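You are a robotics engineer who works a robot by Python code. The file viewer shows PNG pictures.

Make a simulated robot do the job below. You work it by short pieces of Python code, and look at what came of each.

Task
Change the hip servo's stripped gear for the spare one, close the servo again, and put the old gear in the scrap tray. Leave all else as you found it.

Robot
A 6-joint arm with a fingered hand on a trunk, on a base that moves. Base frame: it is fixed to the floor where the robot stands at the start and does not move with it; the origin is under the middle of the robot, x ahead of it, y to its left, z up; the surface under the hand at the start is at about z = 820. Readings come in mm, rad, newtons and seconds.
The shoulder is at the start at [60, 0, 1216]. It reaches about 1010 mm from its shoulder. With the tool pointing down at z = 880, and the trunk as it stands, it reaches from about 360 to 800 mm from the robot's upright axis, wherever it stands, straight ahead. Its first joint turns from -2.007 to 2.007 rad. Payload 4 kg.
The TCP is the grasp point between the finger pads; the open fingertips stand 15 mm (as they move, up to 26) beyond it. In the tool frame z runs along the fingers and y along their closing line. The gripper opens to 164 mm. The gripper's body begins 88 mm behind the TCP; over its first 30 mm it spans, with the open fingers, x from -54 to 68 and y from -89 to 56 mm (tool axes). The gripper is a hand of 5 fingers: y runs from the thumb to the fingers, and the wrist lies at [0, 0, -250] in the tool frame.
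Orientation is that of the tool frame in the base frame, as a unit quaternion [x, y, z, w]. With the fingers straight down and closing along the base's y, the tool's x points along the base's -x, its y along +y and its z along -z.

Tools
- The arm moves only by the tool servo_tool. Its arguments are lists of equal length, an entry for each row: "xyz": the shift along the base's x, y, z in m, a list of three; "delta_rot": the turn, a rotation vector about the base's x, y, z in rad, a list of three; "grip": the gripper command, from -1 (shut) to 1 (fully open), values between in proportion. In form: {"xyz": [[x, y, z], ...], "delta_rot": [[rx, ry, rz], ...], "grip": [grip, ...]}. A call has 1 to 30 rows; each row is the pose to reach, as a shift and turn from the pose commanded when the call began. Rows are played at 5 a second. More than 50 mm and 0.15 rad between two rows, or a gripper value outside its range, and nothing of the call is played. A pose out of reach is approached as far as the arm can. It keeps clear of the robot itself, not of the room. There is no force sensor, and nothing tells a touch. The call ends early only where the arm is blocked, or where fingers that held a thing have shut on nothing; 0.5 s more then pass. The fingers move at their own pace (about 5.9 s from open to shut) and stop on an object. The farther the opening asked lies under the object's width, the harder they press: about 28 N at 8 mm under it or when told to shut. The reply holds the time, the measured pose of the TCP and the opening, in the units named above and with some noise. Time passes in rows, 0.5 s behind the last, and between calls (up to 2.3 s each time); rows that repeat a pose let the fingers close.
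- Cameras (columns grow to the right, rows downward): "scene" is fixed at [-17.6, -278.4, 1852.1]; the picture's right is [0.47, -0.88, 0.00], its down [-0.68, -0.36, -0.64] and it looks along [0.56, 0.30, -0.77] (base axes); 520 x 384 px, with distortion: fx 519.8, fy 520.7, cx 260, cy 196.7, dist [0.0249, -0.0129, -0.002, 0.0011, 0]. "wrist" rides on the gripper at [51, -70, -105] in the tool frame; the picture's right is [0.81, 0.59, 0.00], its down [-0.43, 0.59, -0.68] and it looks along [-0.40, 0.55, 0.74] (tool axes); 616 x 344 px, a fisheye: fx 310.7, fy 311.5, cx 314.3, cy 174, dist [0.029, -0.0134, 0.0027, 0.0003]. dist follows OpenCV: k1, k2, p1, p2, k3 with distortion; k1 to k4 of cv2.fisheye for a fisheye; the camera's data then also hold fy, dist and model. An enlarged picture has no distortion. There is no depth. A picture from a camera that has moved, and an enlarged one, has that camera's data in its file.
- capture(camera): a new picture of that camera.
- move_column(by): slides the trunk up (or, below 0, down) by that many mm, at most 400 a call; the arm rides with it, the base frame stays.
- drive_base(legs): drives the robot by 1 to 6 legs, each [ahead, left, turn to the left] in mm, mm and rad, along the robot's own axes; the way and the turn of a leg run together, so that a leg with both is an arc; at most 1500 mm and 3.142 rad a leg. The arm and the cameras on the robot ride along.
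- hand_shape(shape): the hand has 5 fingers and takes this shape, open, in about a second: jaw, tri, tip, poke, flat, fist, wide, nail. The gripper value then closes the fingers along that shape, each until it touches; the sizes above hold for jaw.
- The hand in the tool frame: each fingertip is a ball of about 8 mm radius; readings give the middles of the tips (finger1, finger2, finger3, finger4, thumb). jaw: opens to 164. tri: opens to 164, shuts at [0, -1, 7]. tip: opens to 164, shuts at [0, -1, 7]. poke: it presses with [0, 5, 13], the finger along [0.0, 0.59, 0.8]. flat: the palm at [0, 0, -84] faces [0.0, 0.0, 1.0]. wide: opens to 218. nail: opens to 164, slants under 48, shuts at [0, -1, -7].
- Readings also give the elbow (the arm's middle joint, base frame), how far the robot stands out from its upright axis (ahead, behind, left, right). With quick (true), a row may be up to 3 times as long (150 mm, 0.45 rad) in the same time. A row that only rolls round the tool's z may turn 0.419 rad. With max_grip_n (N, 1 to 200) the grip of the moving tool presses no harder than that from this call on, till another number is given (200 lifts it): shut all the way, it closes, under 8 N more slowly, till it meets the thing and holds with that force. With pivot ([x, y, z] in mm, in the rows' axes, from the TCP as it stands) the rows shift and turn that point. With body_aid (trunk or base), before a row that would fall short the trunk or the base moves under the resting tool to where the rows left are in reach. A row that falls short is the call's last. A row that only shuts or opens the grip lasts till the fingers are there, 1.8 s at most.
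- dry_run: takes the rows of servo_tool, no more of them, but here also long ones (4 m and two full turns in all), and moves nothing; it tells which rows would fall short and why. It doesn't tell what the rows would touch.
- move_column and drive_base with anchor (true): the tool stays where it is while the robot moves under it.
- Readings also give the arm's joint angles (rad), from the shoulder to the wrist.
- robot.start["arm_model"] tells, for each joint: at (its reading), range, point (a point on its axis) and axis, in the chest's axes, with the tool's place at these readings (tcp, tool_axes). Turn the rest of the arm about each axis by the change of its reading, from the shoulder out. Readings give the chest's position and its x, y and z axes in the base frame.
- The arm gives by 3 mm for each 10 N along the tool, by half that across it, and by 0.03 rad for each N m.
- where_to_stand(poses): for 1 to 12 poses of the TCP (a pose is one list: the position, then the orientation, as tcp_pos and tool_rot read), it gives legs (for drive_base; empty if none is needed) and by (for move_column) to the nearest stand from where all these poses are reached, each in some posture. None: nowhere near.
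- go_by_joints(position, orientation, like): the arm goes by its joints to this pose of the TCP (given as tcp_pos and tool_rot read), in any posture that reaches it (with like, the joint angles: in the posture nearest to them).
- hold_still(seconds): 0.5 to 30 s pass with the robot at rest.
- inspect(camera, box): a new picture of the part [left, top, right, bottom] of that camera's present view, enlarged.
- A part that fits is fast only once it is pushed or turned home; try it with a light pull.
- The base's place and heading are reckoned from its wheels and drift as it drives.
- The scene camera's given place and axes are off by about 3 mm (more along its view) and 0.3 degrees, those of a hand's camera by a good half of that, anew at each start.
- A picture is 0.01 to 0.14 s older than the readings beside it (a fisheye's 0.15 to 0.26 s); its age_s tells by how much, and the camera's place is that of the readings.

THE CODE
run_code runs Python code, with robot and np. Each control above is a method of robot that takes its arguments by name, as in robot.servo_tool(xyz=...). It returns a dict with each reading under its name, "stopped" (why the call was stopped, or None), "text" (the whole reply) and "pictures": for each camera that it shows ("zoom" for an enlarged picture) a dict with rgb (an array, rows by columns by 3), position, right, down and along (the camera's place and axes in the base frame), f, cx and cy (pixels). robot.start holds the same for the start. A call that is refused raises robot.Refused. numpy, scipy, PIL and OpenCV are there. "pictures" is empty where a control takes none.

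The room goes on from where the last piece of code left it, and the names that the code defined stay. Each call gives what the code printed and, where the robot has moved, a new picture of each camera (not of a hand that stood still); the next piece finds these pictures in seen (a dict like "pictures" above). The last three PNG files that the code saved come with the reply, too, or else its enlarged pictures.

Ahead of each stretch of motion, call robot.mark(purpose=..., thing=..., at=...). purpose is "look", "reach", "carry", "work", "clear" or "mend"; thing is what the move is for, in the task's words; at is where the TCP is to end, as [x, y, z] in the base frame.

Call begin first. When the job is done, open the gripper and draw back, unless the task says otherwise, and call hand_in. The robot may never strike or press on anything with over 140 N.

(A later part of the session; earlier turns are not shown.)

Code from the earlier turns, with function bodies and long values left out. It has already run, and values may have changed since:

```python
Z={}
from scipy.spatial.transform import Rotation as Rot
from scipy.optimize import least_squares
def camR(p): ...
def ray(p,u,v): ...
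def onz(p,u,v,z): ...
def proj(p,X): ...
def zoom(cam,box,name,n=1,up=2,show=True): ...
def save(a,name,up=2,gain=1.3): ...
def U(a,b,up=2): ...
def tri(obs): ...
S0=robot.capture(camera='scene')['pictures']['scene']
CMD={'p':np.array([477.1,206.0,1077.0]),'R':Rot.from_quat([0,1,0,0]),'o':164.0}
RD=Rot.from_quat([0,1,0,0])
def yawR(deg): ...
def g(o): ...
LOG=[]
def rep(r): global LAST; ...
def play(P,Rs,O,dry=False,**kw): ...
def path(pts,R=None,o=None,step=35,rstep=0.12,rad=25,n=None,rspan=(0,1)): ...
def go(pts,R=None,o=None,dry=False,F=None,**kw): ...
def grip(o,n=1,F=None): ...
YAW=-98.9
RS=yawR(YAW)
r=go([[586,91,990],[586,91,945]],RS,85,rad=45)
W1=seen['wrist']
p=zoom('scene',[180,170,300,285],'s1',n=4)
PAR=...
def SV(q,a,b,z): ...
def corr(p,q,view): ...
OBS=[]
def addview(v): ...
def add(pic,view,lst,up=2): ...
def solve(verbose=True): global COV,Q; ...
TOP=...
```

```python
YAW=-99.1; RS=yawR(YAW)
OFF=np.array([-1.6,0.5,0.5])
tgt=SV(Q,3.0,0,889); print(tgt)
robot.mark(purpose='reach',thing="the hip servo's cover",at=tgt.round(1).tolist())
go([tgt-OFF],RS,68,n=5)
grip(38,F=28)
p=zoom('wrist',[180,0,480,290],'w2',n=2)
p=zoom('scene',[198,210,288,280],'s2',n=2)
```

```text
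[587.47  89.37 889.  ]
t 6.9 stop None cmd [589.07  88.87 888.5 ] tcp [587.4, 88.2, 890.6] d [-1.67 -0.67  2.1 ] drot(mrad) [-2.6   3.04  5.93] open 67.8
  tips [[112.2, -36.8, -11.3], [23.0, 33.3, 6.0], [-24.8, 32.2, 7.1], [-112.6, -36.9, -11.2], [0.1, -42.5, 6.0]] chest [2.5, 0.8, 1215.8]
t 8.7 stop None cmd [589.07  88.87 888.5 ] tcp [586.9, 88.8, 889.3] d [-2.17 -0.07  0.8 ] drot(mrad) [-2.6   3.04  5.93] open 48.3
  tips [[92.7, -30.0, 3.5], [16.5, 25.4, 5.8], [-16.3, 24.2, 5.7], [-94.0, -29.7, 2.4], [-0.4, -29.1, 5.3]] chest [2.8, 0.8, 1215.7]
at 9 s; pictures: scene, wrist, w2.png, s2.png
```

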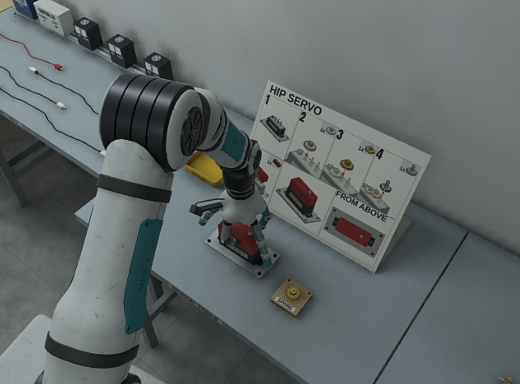

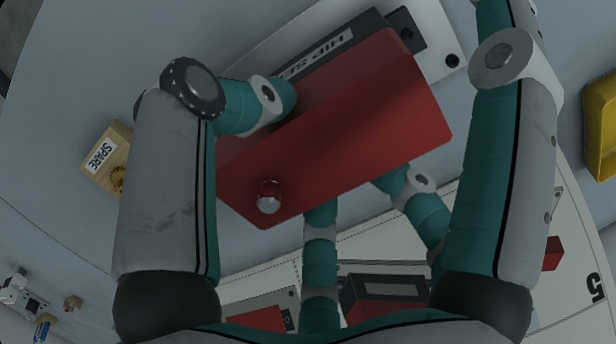

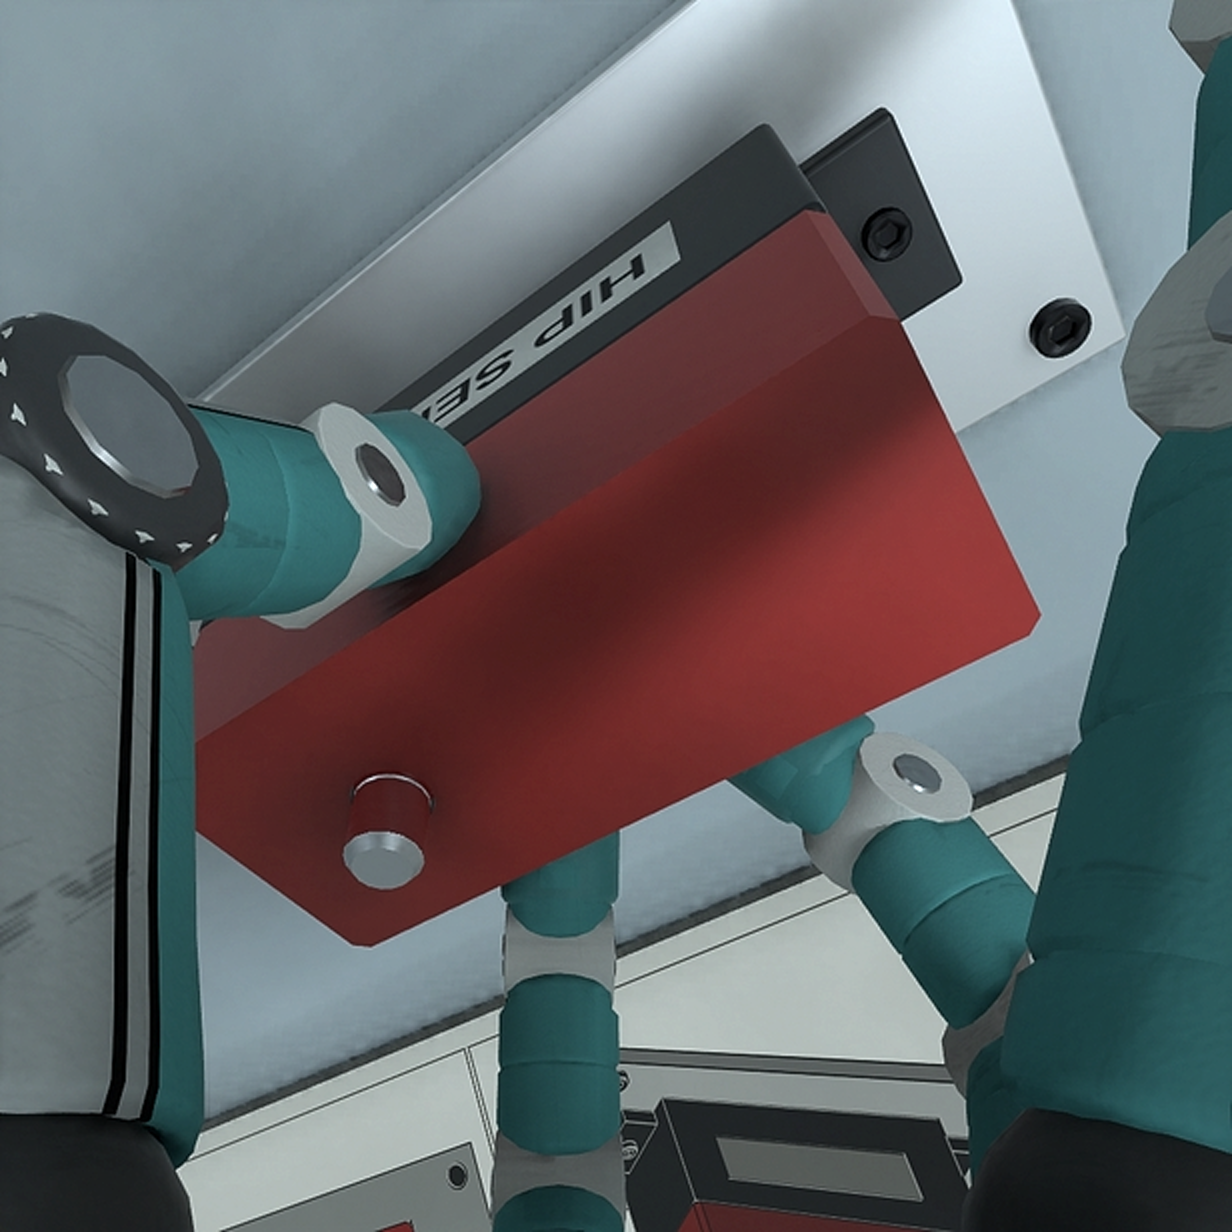

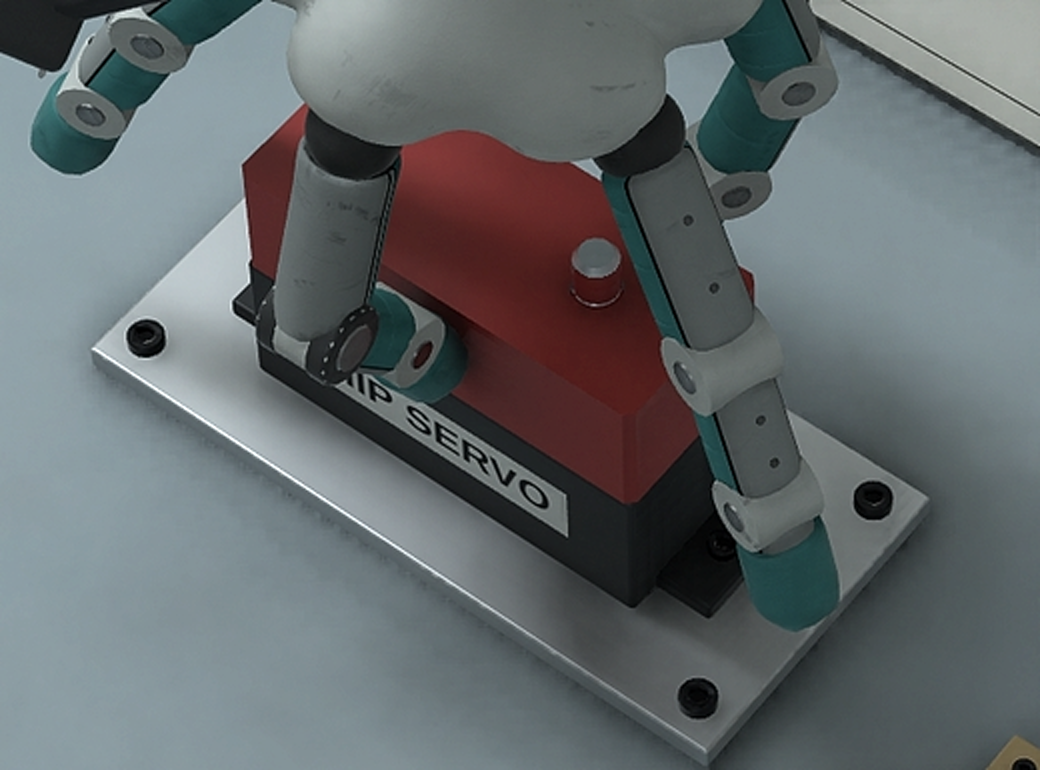

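```python
add('w2','v2',list(zip(TOP[:6],[(866,315),(899,319),(1041,615),(1029,634),(372,946),(352,944)]))+
 [('S(sw,sl,zsc)',(1062,332)),('S(-hw,hl-ch,zb)',(804,209)),('S(-hw+ch,hl,zb)',(829,213)),('S(0,bs,zs)',(383,867)),('S(-la,lb,lz1)',(681,260)),('S(-la,lb,lz0)',(671,221))])
solve()
COVER_GRIP=dict(cmd=CMD['p'].copy(),R=CMD['R'],r=LAST)
c=CMD['p'].copy()
robot.mark(purpose='carry',thing="the hip servo's cover",at=(c+OFF+[0,0,60]).round(1).tolist())
zs_=[1.5,3.5,6,9,12.5,16,20]
play([c+[0,0,z] for z in zs_],[RS]*len(zs_),[38]*len(zs_))
p=zoom('wrist',[180,0,480,290],'w3',n=2)
p=zoom('scene',[198,210,288,280],'s3',n=2)
```

```text
rms px 0.514737968677338
  big w1 S(-hw+ch,hl,zb) [1.17 1.12]
  big w1 S(-hw,-hl+ch,zb) [ 0.6  -1.61]
x0=584.60(0.45) y0=90.62(0.51) th=-8.98(0.15) hw=21.97(0.08) hl=51.92(0.16) ch=2.00(0.05) zt=897.28(1.48) zb=865.71(1.53) pw=39.19(0.14) pl=84.21(0.24) zp=824.84(1.59) bs=-26.34(0.16) zs=908.92(1.47) sw=30.93(0.12) sl=75.68(0.21) zsc=827.98(1.59) lb=34.92(0.12) lz1=855.47(1.57) lz0=839.39(1.59) la=22.21(0.15) stx=1.68(2.19) srx=-3.64(1.90) wtx=-1.44(0.48) wrx=1.23(1.26) sty=-1.74(2.28) sry=-2.49(1.92) wty=-0.30(0.98) wry=0.70(1.95) stz=0.77(2.70) srz=-1.63(2.20) wtz=0.50(1.03) wrz=0.37(1.98)
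t 11.3 stop None cmd [589.07  88.87 908.5 ] tcp [588.3, 88.7, 909.0] d [-0.77 -0.17  0.5 ] drot(mrad) [-2.82  0.22 -1.23] open 46.1
  tips [[89.3, -28.7, 4.5], [11.3, 22.6, 4.2], [-10.7, 21.2, 5.1], [-90.0, -29.4, 5.3], [0.1, -30.7, 5.9]] chest [2.7, 0.7, 1215.8]
at 11 s; pictures: scene, wrist, w3.png, s3.png
```

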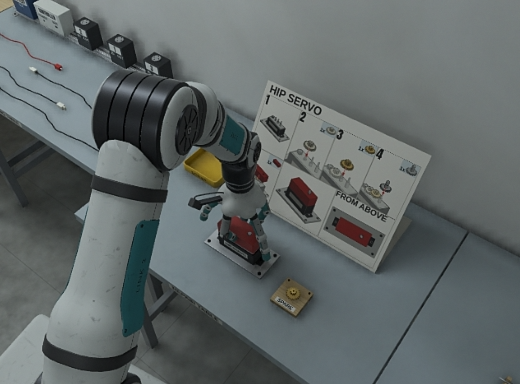

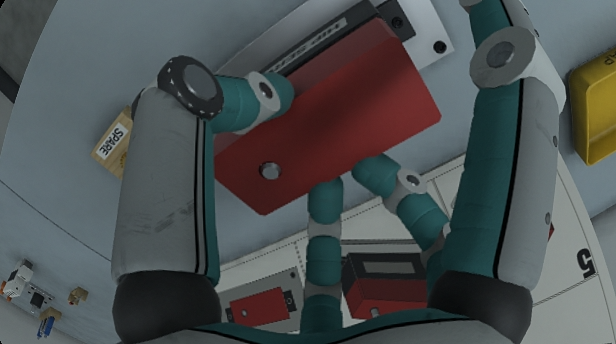

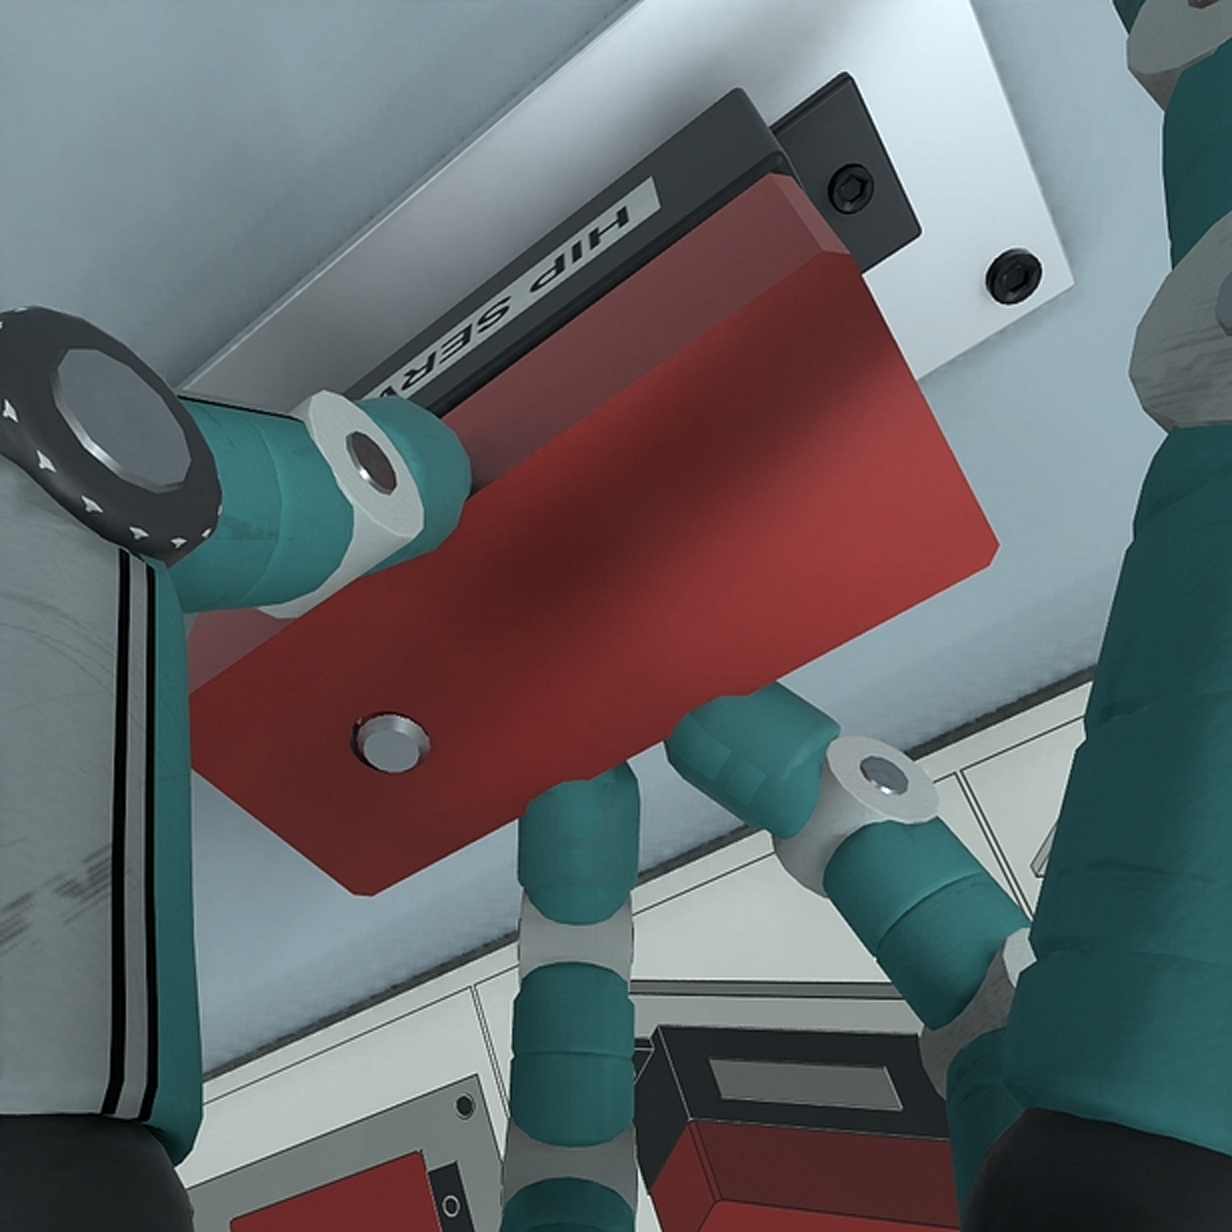

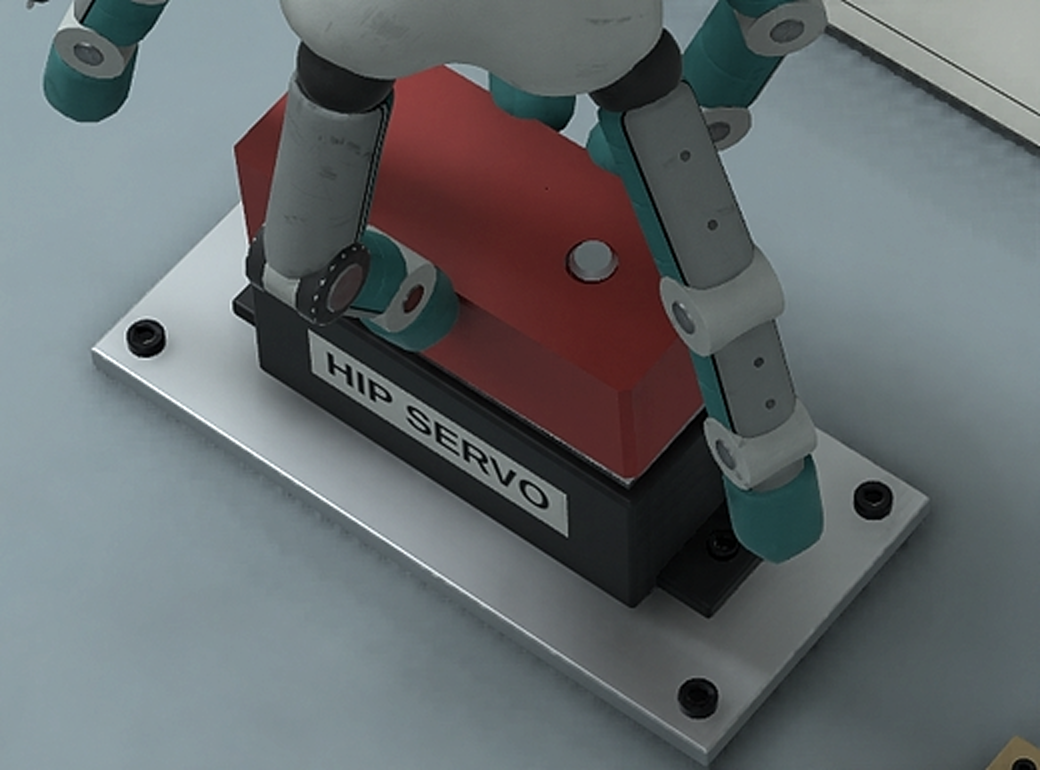

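```python
add('w3','v3',[('S(sw,sl,zsc)',(1016,281)),('S(pw,pl,zp)',(1074,284)),('S(-la,lb,lz1)',(660,210)),('S(-la,lb,lz0)',(652,176))])
solve(False)
def coverpts(q):
    hw,hl,ch=q['hw'],q['hl'],q['ch'];h=q['zt']-q['zb']
    xy=[(-hw,hl-ch),(-hw+ch,hl),(hw-ch,hl),(hw,hl-ch),(hw,-hl+ch),(hw-ch,-hl),(-hw+ch,-hl),(-hw,-hl+ch)]
    return np.array([(a,b,0) for a,b in xy]+[(a,b,-h) for a,b in xy]+[(0,q['bs'],0)])
def toS(X):
    t=np.radians(Q['th']);d=np.array(X,float)-[Q['x0'],Q['y0'],0]
    return Rot.from_euler('z',-t).apply(d)
def fitcover(obs,x0=(0,0,905,0,0,0)):
    M=coverpts(Q)
    def res(x):
        P=Rot.from_rotvec(np.radians(x[3:])).apply(M)+x[:3]
        return np.concatenate([proj(c,SV(Q,*P[i]))[0]-U(*uv) for c,l in obs for i,uv in l.items()])
    s=least_squares(res,np.array(x0,float));print('cover top centre (a,b,z), rot deg',s.x,'rms',np.sqrt((s.fun**2).mean()));return s.x
def tipsW(r=None):
    r=r or LAST
    return Rot.from_quat(r['tool_rot']).apply(np.array(r['fingertips']))+r['tcp_pos']
x=fitcover([(corr(Z['w3'],Q,'v3'),{0:(822,250),1:(851,254),2:(999,545),3:(989,565),4:(371,896),5:(351,894),8:(768,173),9:(792,177)}),(corr(Z['s3'],Q,'s'),{1:(234,147),6:(632,390),7:(617,391),14:(636,479),15:(622,480),16:(591,261)})])
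T=toS(tipsW());print(T)
print('tips in cover frame',Rot.from_rotvec(np.radians(x[3:])).inv().apply(T-x[:3]))
print('at grip',toS(tipsW(COVER_GRIP['r']))-[0,0,Q['zt']])
```

```text
rms px 0.5104201228405936
  big wservo S(-la,lb,lz1) [-1.17  1.05]
  big w1 S(-hw+ch,hl,zb) [1.16 1.13]
  big w1 S(-hw,-hl+ch,zb) [ 0.6  -1.65]
cover top centre (a,b,z), rot deg [ -1.61   0.02 906.47  -1.32  -1.1    0.14] rms 0.48050228969622866
[[-24.52  88.18 904.24]
 [ 26.53  10.02 904.77]
 [ 25.06 -11.98 903.93]
 [-25.79 -91.12 903.95]
 [-26.8   -1.02 903.09]]
tips in cover frame [[-22.71  88.24   0.24]
 [ 28.13   9.98  -2.01]
 [ 26.59 -11.99  -3.32]
 [-24.46 -91.    -4.15]
 [-25.25  -0.9   -2.92]]
at grip [[-27.89  91.25 -11.53]
 [ 27.81  15.27 -13.74]
 [ 26.75 -17.54 -13.54]
 [-26.83 -95.44  -9.86]
 [-26.62  -1.85 -13.05]]
at 11 s; pictures: none, as the robot has not moved
```

```python
c=CMD['p'].copy()
robot.mark(purpose='mend',thing="the hip servo's cover",at=[588,89,890])
play([c+[0.3,0,-2],c+[0.5,0,-4.5]],[RS]*2,[38]*2)
grip(60)
p=zoom('scene',[198,210,288,280],'s4a',n=2)
go([c+[0,1.0,-19]],n=3)
grip(40,F=12)
p=zoom('wrist',[180,0,480,290],'w4',n=2)
p=zoom('scene',[198,210,288,280],'s4',n=2)
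```

```text
t 12.0 stop None cmd [589.57  88.87 904.  ] tcp [588.1, 88.2, 906.1] d [-1.47 -0.67  2.1 ] drot(mrad) [-2.82  0.22 -1.23] open 45.8
  tips [[89.3, -28.7, 4.5], [14.1, 21.6, 5.1], [-12.1, 22.0, 4.3], [-90.0, -29.4, 5.3], [0.1, -30.7, 5.9]] chest [2.8, 0.9, 1215.8]
t 13.5 stop None cmd [589.57  88.87 904.  ] tcp [587.9, 88.6, 905.6] d [-1.67 -0.27  1.6 ] drot(mrad) [-1.3   1.52 -2.53] open 59.4
  tips [[109.3, -35.3, -8.3], [21.8, 32.1, 7.3], [-21.8, 30.9, 7.4], [-111.6, -36.4, -8.8], [0.8, -37.8, 6.9]] chest [2.4, 0.8, 1215.8]
t 14.5 stop None cmd [589.07  89.87 889.5 ] tcp [585.7, 89.0, 890.2] d [-3.37 -0.87  0.7 ] drot(mrad) [-1.3   1.52 -2.53] open 60.5
  tips [[109.7, -34.3, -6.7], [21.8, 32.1, 7.3], [-21.8, 30.9, 7.4], [-112.2, -36.6, -10.6], [1.0, -38.0, 6.0]] chest [2.6, 0.8, 1215.8]
t 15.8 stop None cmd [589.07  89.87 889.5 ] tcp [585.7, 88.9, 890.2] d [-3.37 -0.97  0.7 ] drot(mrad) [-2.82  0.22 -2.53] open 46.4
  tips [[100.6, -33.4, -1.2], [17.7, 25.8, 5.7], [-18.7, 26.0, 6.3], [-105.1, -33.1, -4.2], [0.2, -28.2, 6.2]] chest [2.6, 0.8, 1215.7]
at 16 s; pictures: scene, wrist, s4a.png, w4.png, s4.png
```

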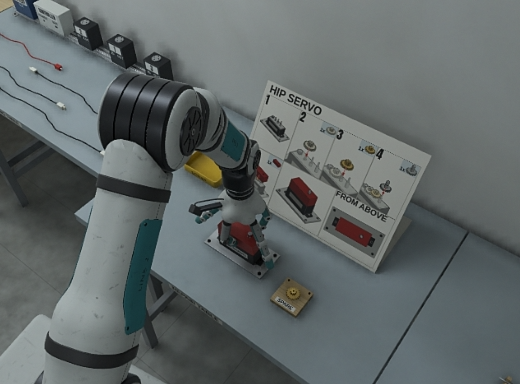

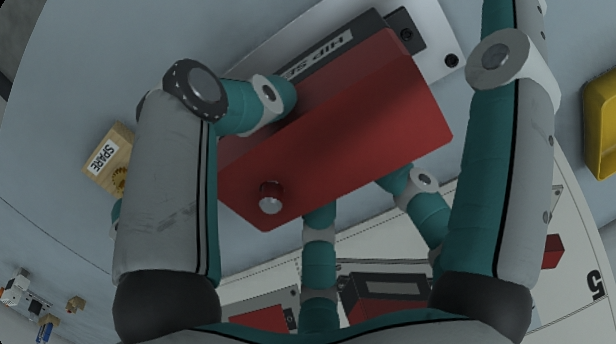

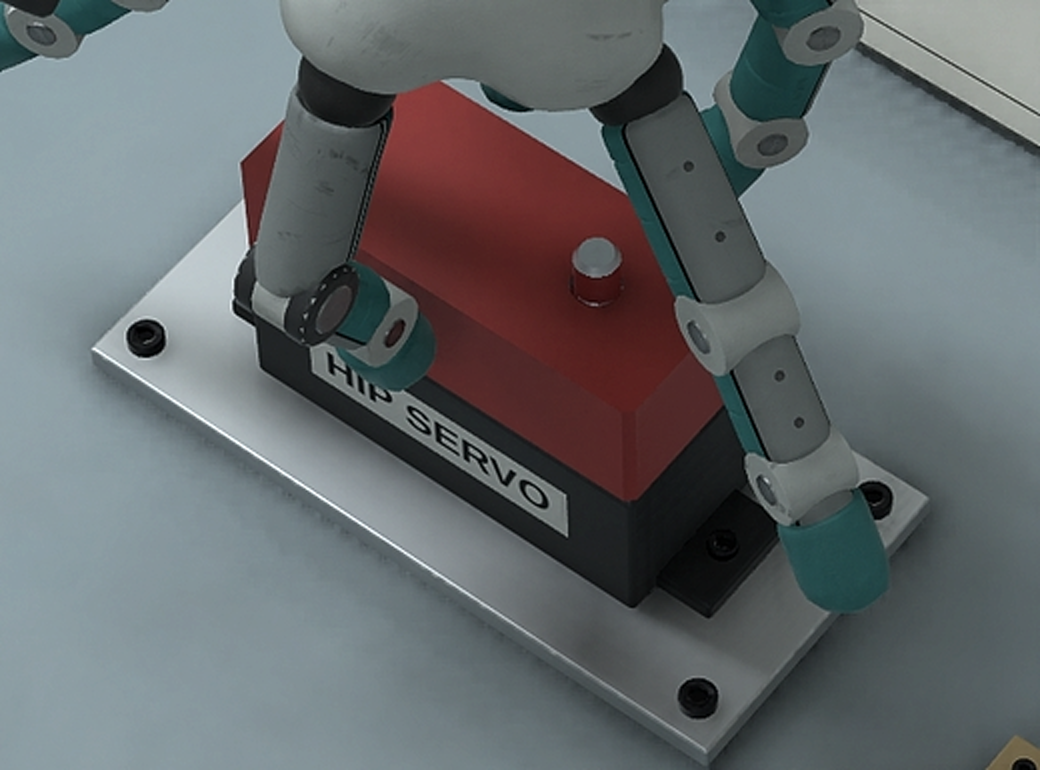

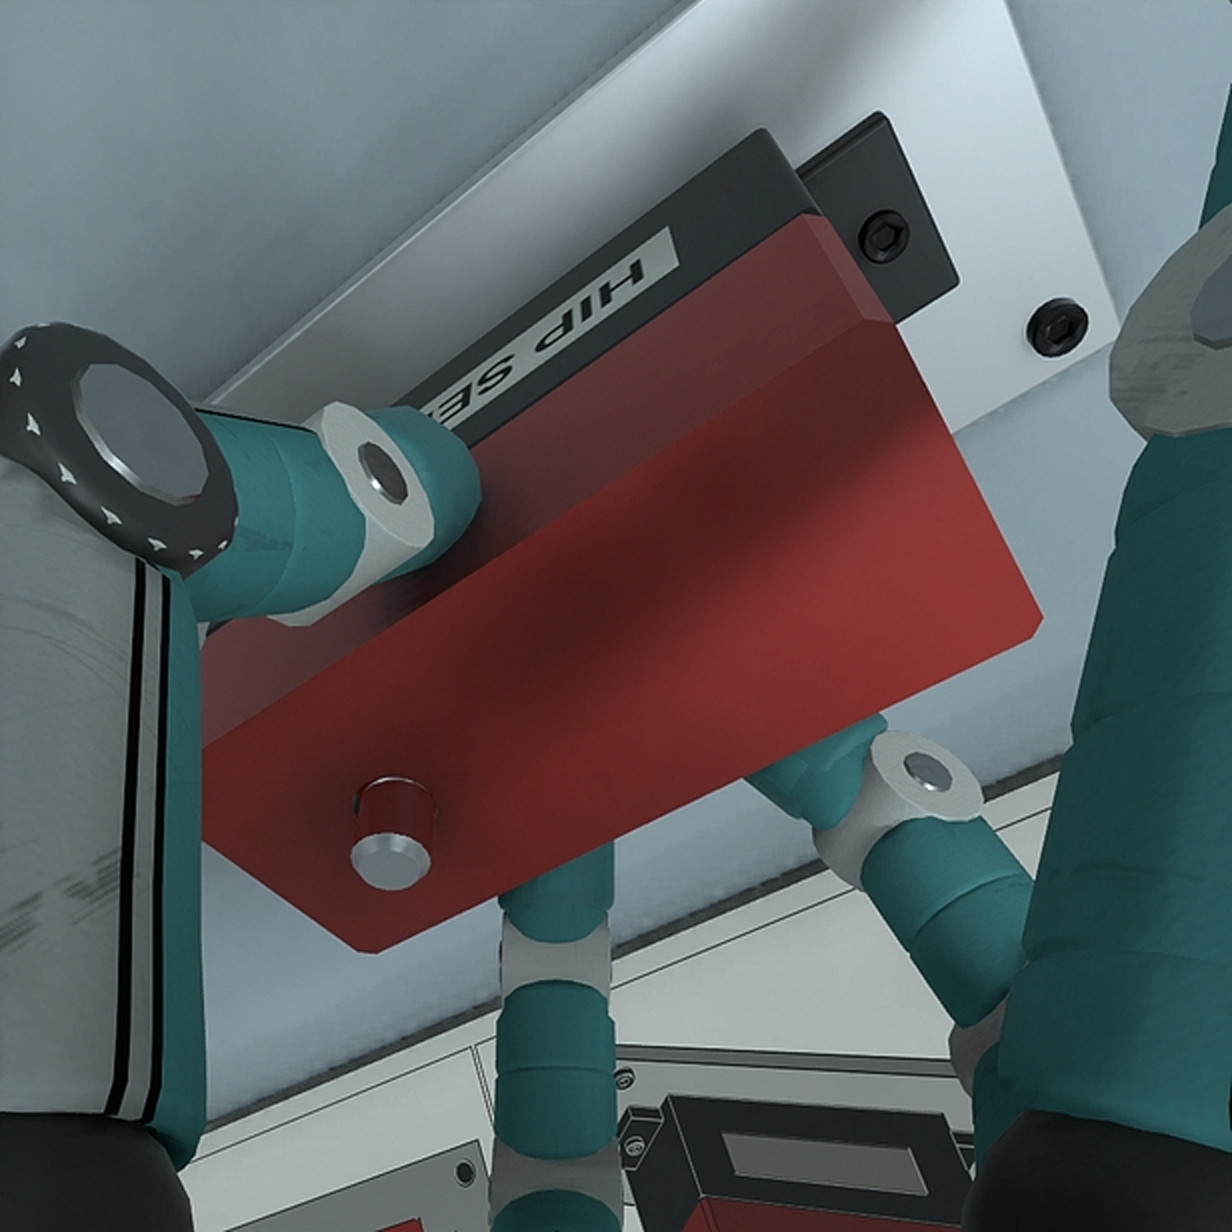

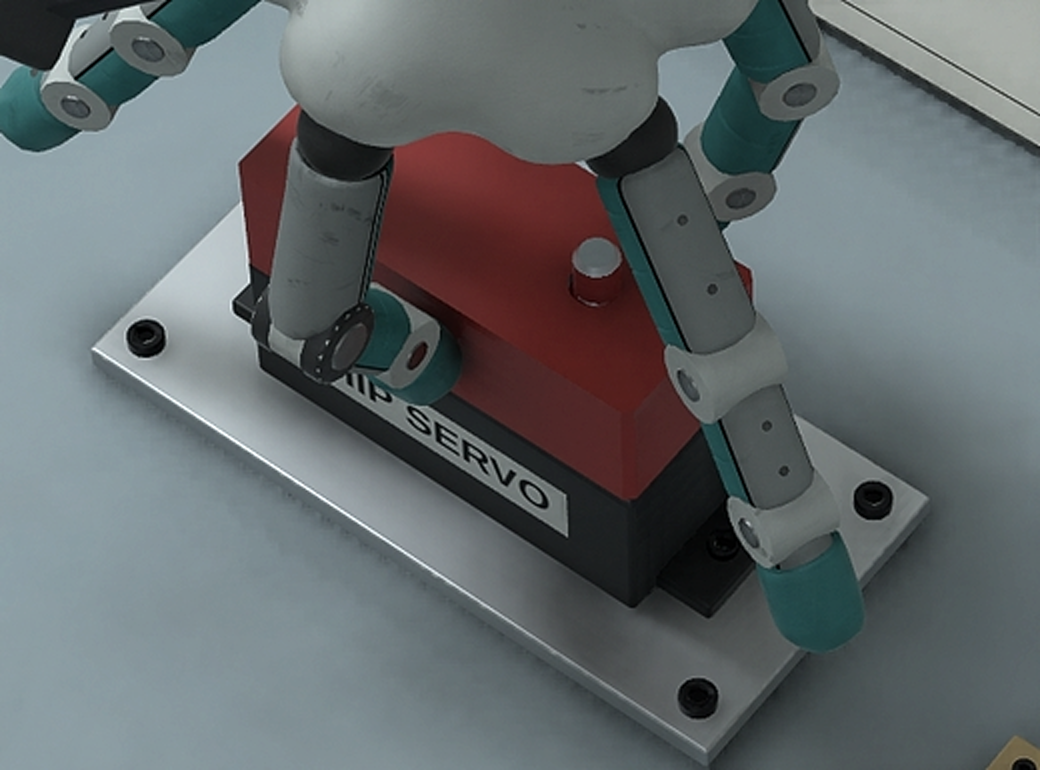

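```python
COVER_GRIP2=dict(cmd=CMD['p'].copy(),R=CMD['R'],r=LAST)
c=CMD['p'].copy()
robot.mark(purpose='carry',thing="the hip servo's cover",at=[587,89,950])
zs_=[2,5,9,14,19,24]
play([c+[0,0,z] for z in zs_],[RS]*len(zs_),[40]*len(zs_))
p=zoom('wrist',[180,0,480,290],'w5',n=2)
p=zoom('scene',[198,210,288,280],'s5',n=2)
```

```text
t 17.4 stop None cmd [589.07  89.87 913.5 ] tcp [586.9, 89.4, 915.2] d [-2.17 -0.47  1.7 ] drot(mrad) [-2.82  0.22 -2.53] open 46.2
  tips [[95.0, -30.3, 2.5], [18.2, 24.9, 5.5], [-18.7, 26.0, 6.3], [-89.9, -29.1, 4.1], [0.2, -28.2, 6.2]] chest [2.3, 0.7, 1215.7]
at 17 s; pictures: scene, wrist, w5.png, s5.png
```

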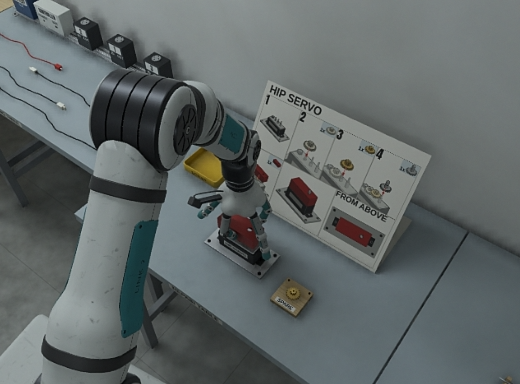

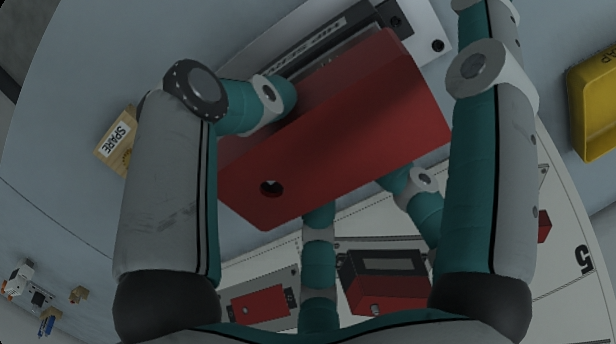

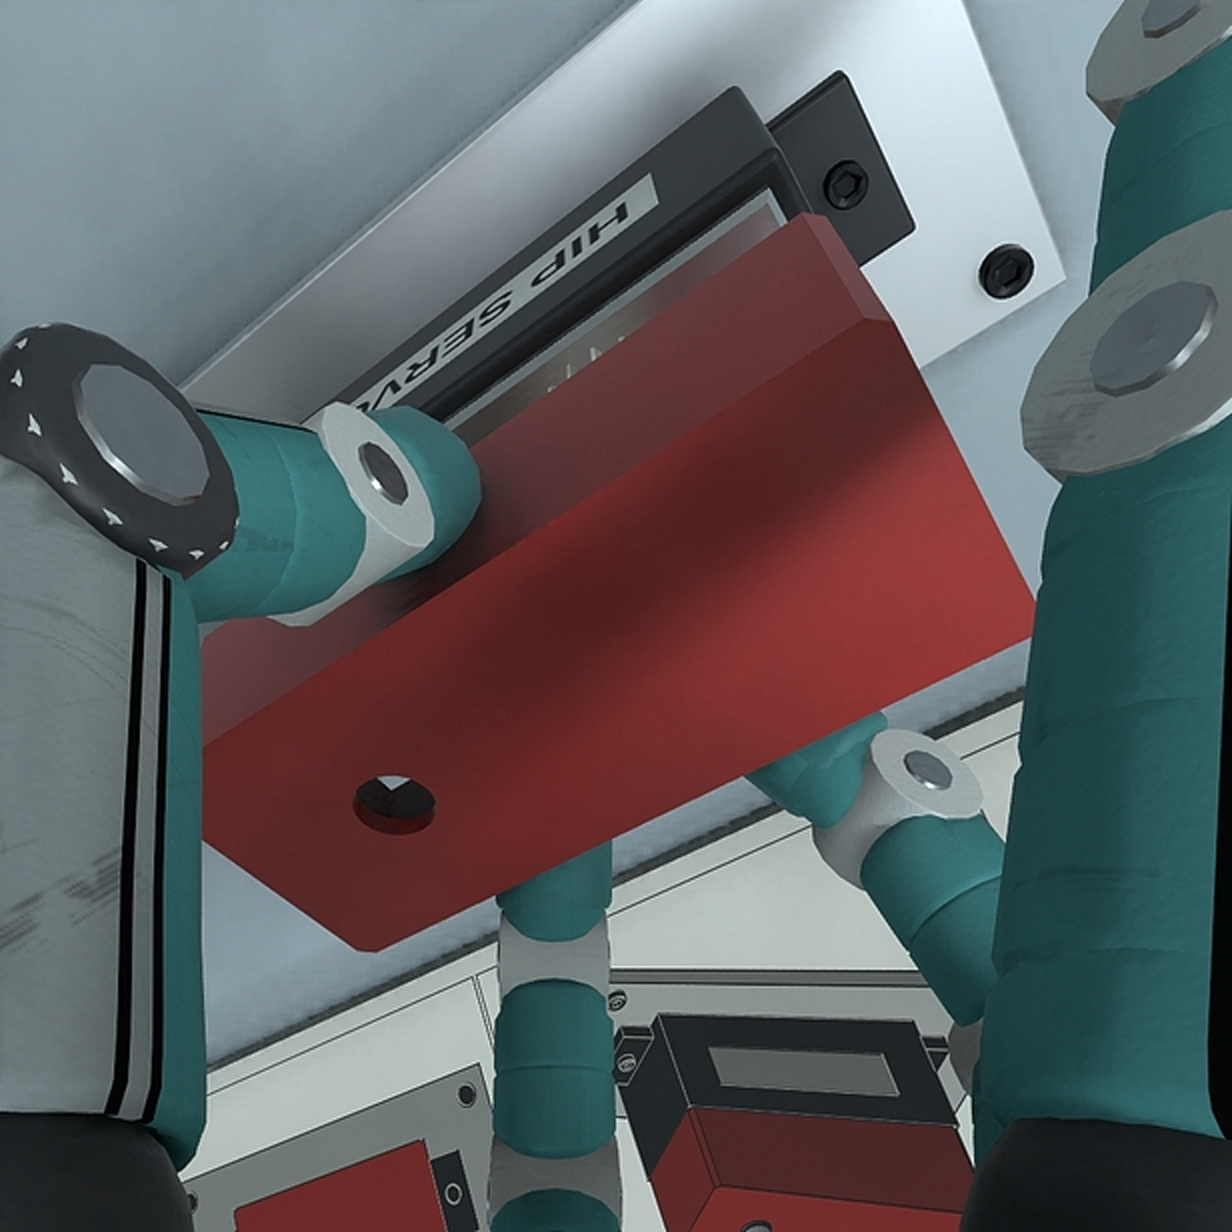

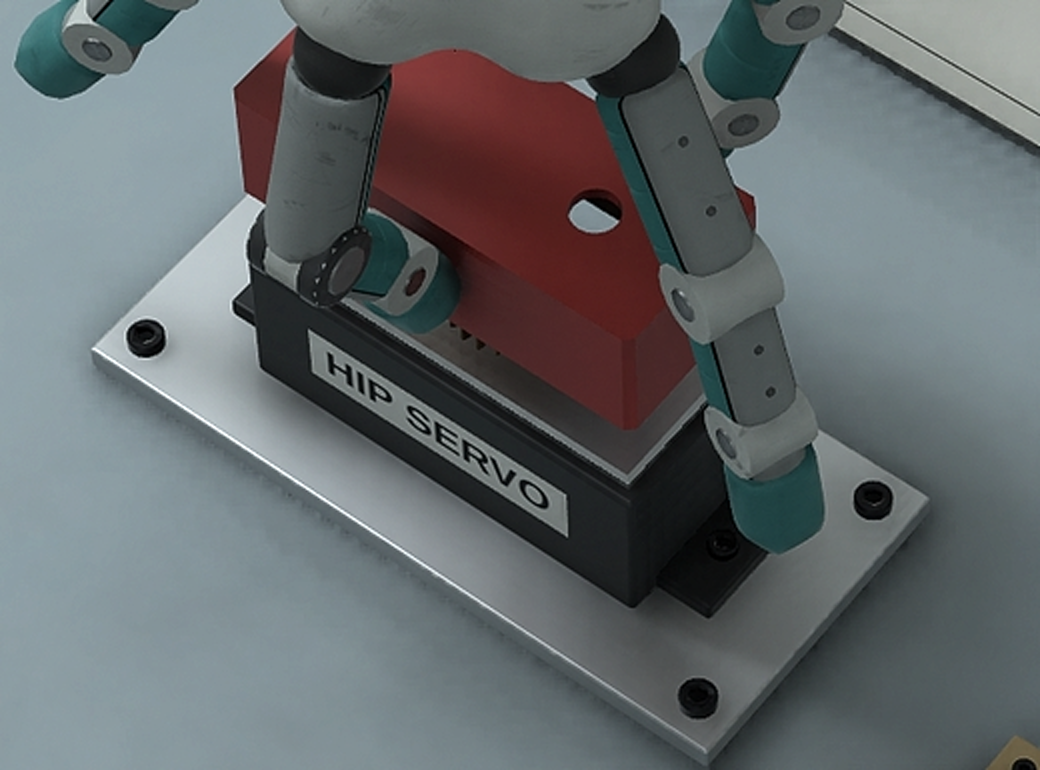

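```python
add('w5','v5',[('S(sw,sl,zsc)',(1009,274)),('S(pw,pl,zp)',(1066,279)),('S(-la,lb,lz1)',(659,206)),('S(-la,lb,lz0)',(651,173))])
OFF=np.array([-2.2,-0.4,1.0])
c=CMD['p'].copy()
tgt=SV(Q,-80,175,843.6)
robot.mark(purpose='carry',thing="the hip servo's cover",at=tgt.round(1).tolist())
t=tgt-OFF
P,Rs,O=path([[c[0],c[1],965],[t[0],t[1],965],t+[0,0,8]],rad=25,step=32)
P+= [t+[0,0,4],t+[0,0,1.5],t];Rs+=[RS]*3;O+=[40]*3
print(len(P))
play(P,Rs,O)
p=zoom('wrist',[180,0,480,290],'w6',n=2)
uv=proj(S0,tgt)[0];p=zoom('scene',[uv[0]-45,uv[1]-35,uv[0]+45,uv[1]+35],'s6',n=2)
p=zoom('scene',[212,214,272,262],'gears',n=4)
```

```text
17
t 21.2 stop None cmd [535.17 276.24 842.6 ] tcp [533.7, 277.2, 843.7] d [-1.47  0.96  1.1 ] drot(mrad) [-1.3   1.52 -2.53] open 46.3
  tips [[95.0, -30.3, 2.5], [18.2, 24.9, 5.5], [-19.0, 25.2, 6.5], [-89.2, -29.1, 4.7], [0.2, -28.2, 6.2]] chest [0.7, 2.0, 1215.9]
at 21 s; pictures: scene, wrist, w6.png, s6.png, gears.png
```

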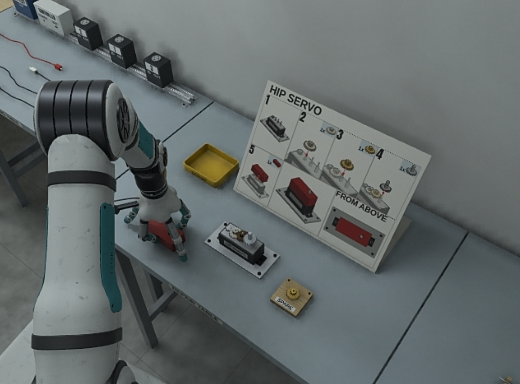

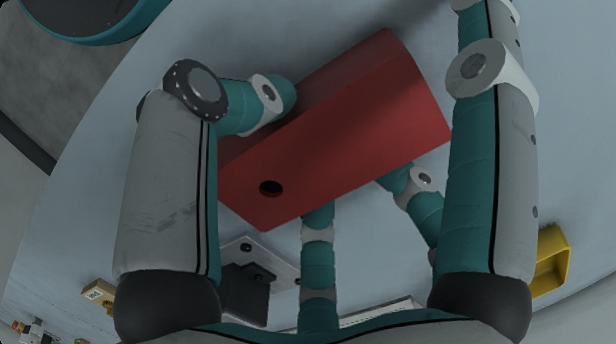

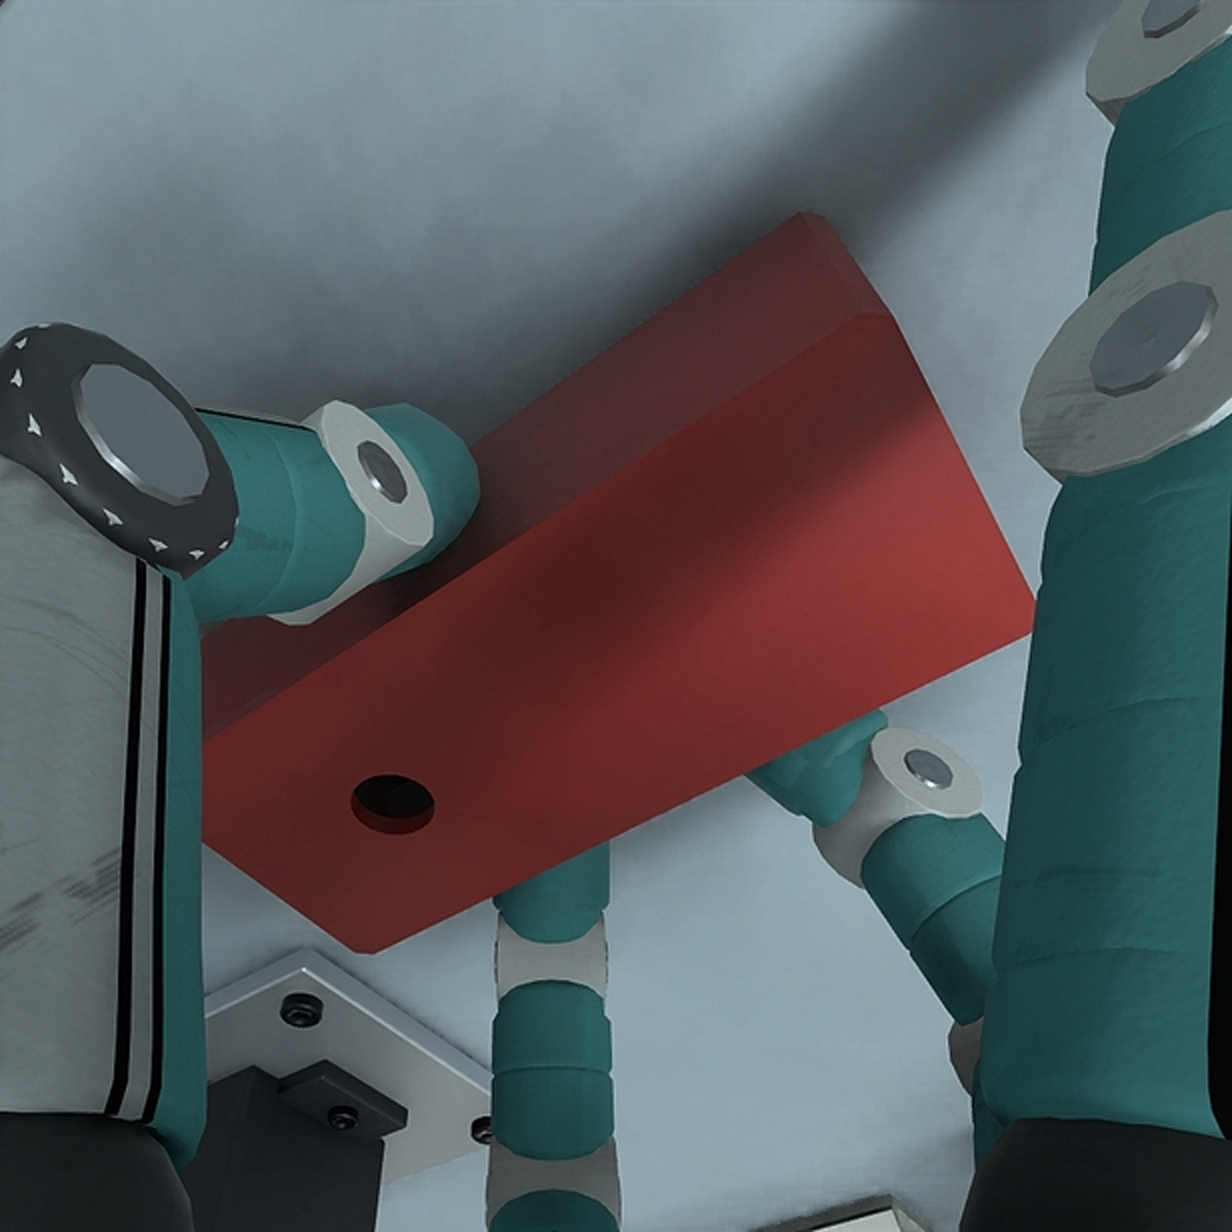

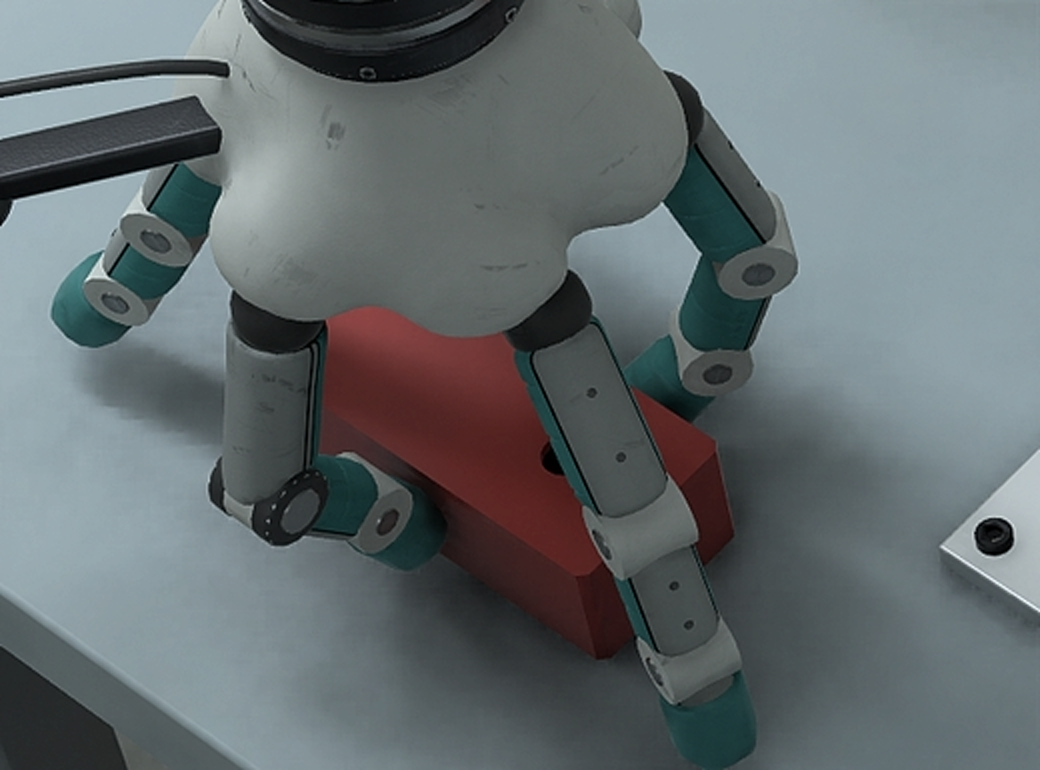

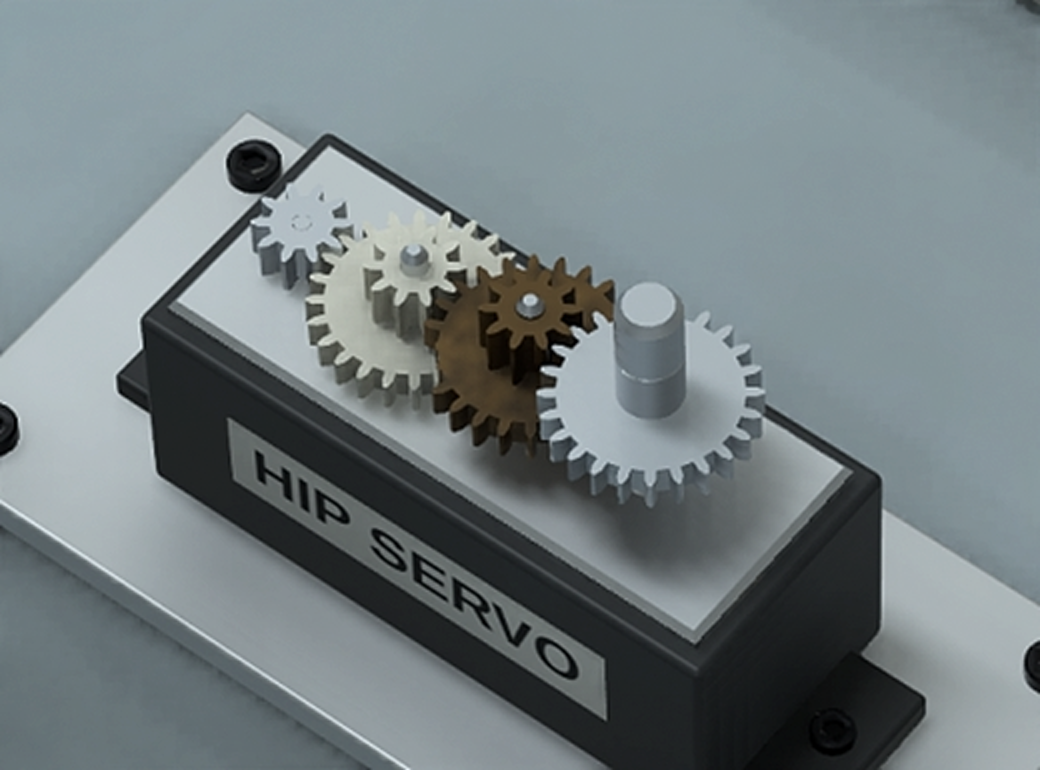

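```python
COVER_SET=dict(cmd=CMD['p'].copy(),R=CMD['R'],r=LAST)
add('w6','v6',[('S(-sw,sl,zsc)',(300,1015)),('S(-pw,pl,zp)',(306,965))])
add('gears','s',[('S(pw,pl,zp)',(248,112)),('S(sw,sl,zsc)',(254,161)),('S(0,bs,zs)',(649,303)),('S(-la,lb,lz1)',(228,417)),('S(-la,lb,lz0)',(234,478)),('S(-la,-lb,lz1)',(605,658)),('S(-la,-lb,lz0)',(607,720))])
solve()
def ona(c,u,v,a=0):
    o,d=ray(c,u,v);o2=toS(o);d2=toS(o+d)-o2;return o2+d2*(a-o2[0])/d2[0]
cg=corr(Z['gears'],Q,'s')
for n,uv in dict(motor=(302,222),pin1=(414,252),white_pinion=(414,266),pin2=(530,301),brown_pinion=(530,307),shaft=(649,303),outwheel=(651,391)).items(): print(n,ona(cg,*U(*uv)))
for z in (872,873,874): print([toS(onz(cg,*U(*uv),z)) for uv in [(176,300),(330,147),(842,466),(694,630)]])
```

```text
rms px 0.5265245115568393
  big wservo S(-hw,hl-ch,zt) [-0.66  1.43]
  big w1 S(-hw+ch,hl,zb) [1.22 1.07]
  big w1 S(-hw,-hl+ch,zb) [ 0.69 -1.74]
x0=585.32(0.40) y0=90.28(0.41) th=-9.07(0.11) hw=22.15(0.07) hl=52.31(0.14) ch=2.01(0.05) zt=895.74(1.43) zb=863.93(1.46) pw=39.52(0.12) pl=84.80(0.21) zp=822.60(1.49) bs=-26.52(0.14) zs=907.62(1.42) sw=31.13(0.10) sl=76.20(0.19) zsc=825.93(1.49) lb=35.12(0.11) lz1=853.44(1.47) lz0=837.29(1.48) la=22.35(0.11) stx=2.51(1.92) srx=-3.37(1.58) wtx=-0.95(0.42) wrx=1.63(1.22) sty=-1.80(1.98) sry=-2.60(1.63) wty=-0.50(0.99) wry=2.21(1.56) stz=-5.48(2.82) srz=-2.71(1.75) wtz=0.67(1.06) wrz=-0.22(1.50)
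motor [  0.    38.17 874.41]
pin1 [  0.    16.66 884.66]
white_pinion [  0.    16.82 881.12]
pin2 [  0.    -4.88 890.55]
brown_pinion [  0.    -4.83 889.05]
shaft [  0.   -26.72 908.18]
outwheel [  0.   -26.69 886.98]
[array([-20.67,  45.03, 872.  ]), array([ 14.46,  44.85, 872.  ]), array([ 14.45, -49.83, 872.  ]), array([-20.61, -50.13, 872.  ])]
[array([-21.2 ,  44.51, 873.  ]), array([ 13.9 ,  44.33, 873.  ]), array([ 13.89, -50.25, 873.  ]), array([-21.13, -50.55, 873.  ])]
[array([-21.72,  44.  , 874.  ]), array([ 13.34,  43.82, 874.  ]), array([ 13.33, -50.67, 874.  ]), array([-21.66, -50.97, 874.  ])]
at 21 s; pictures: none, as the robot has not moved
```

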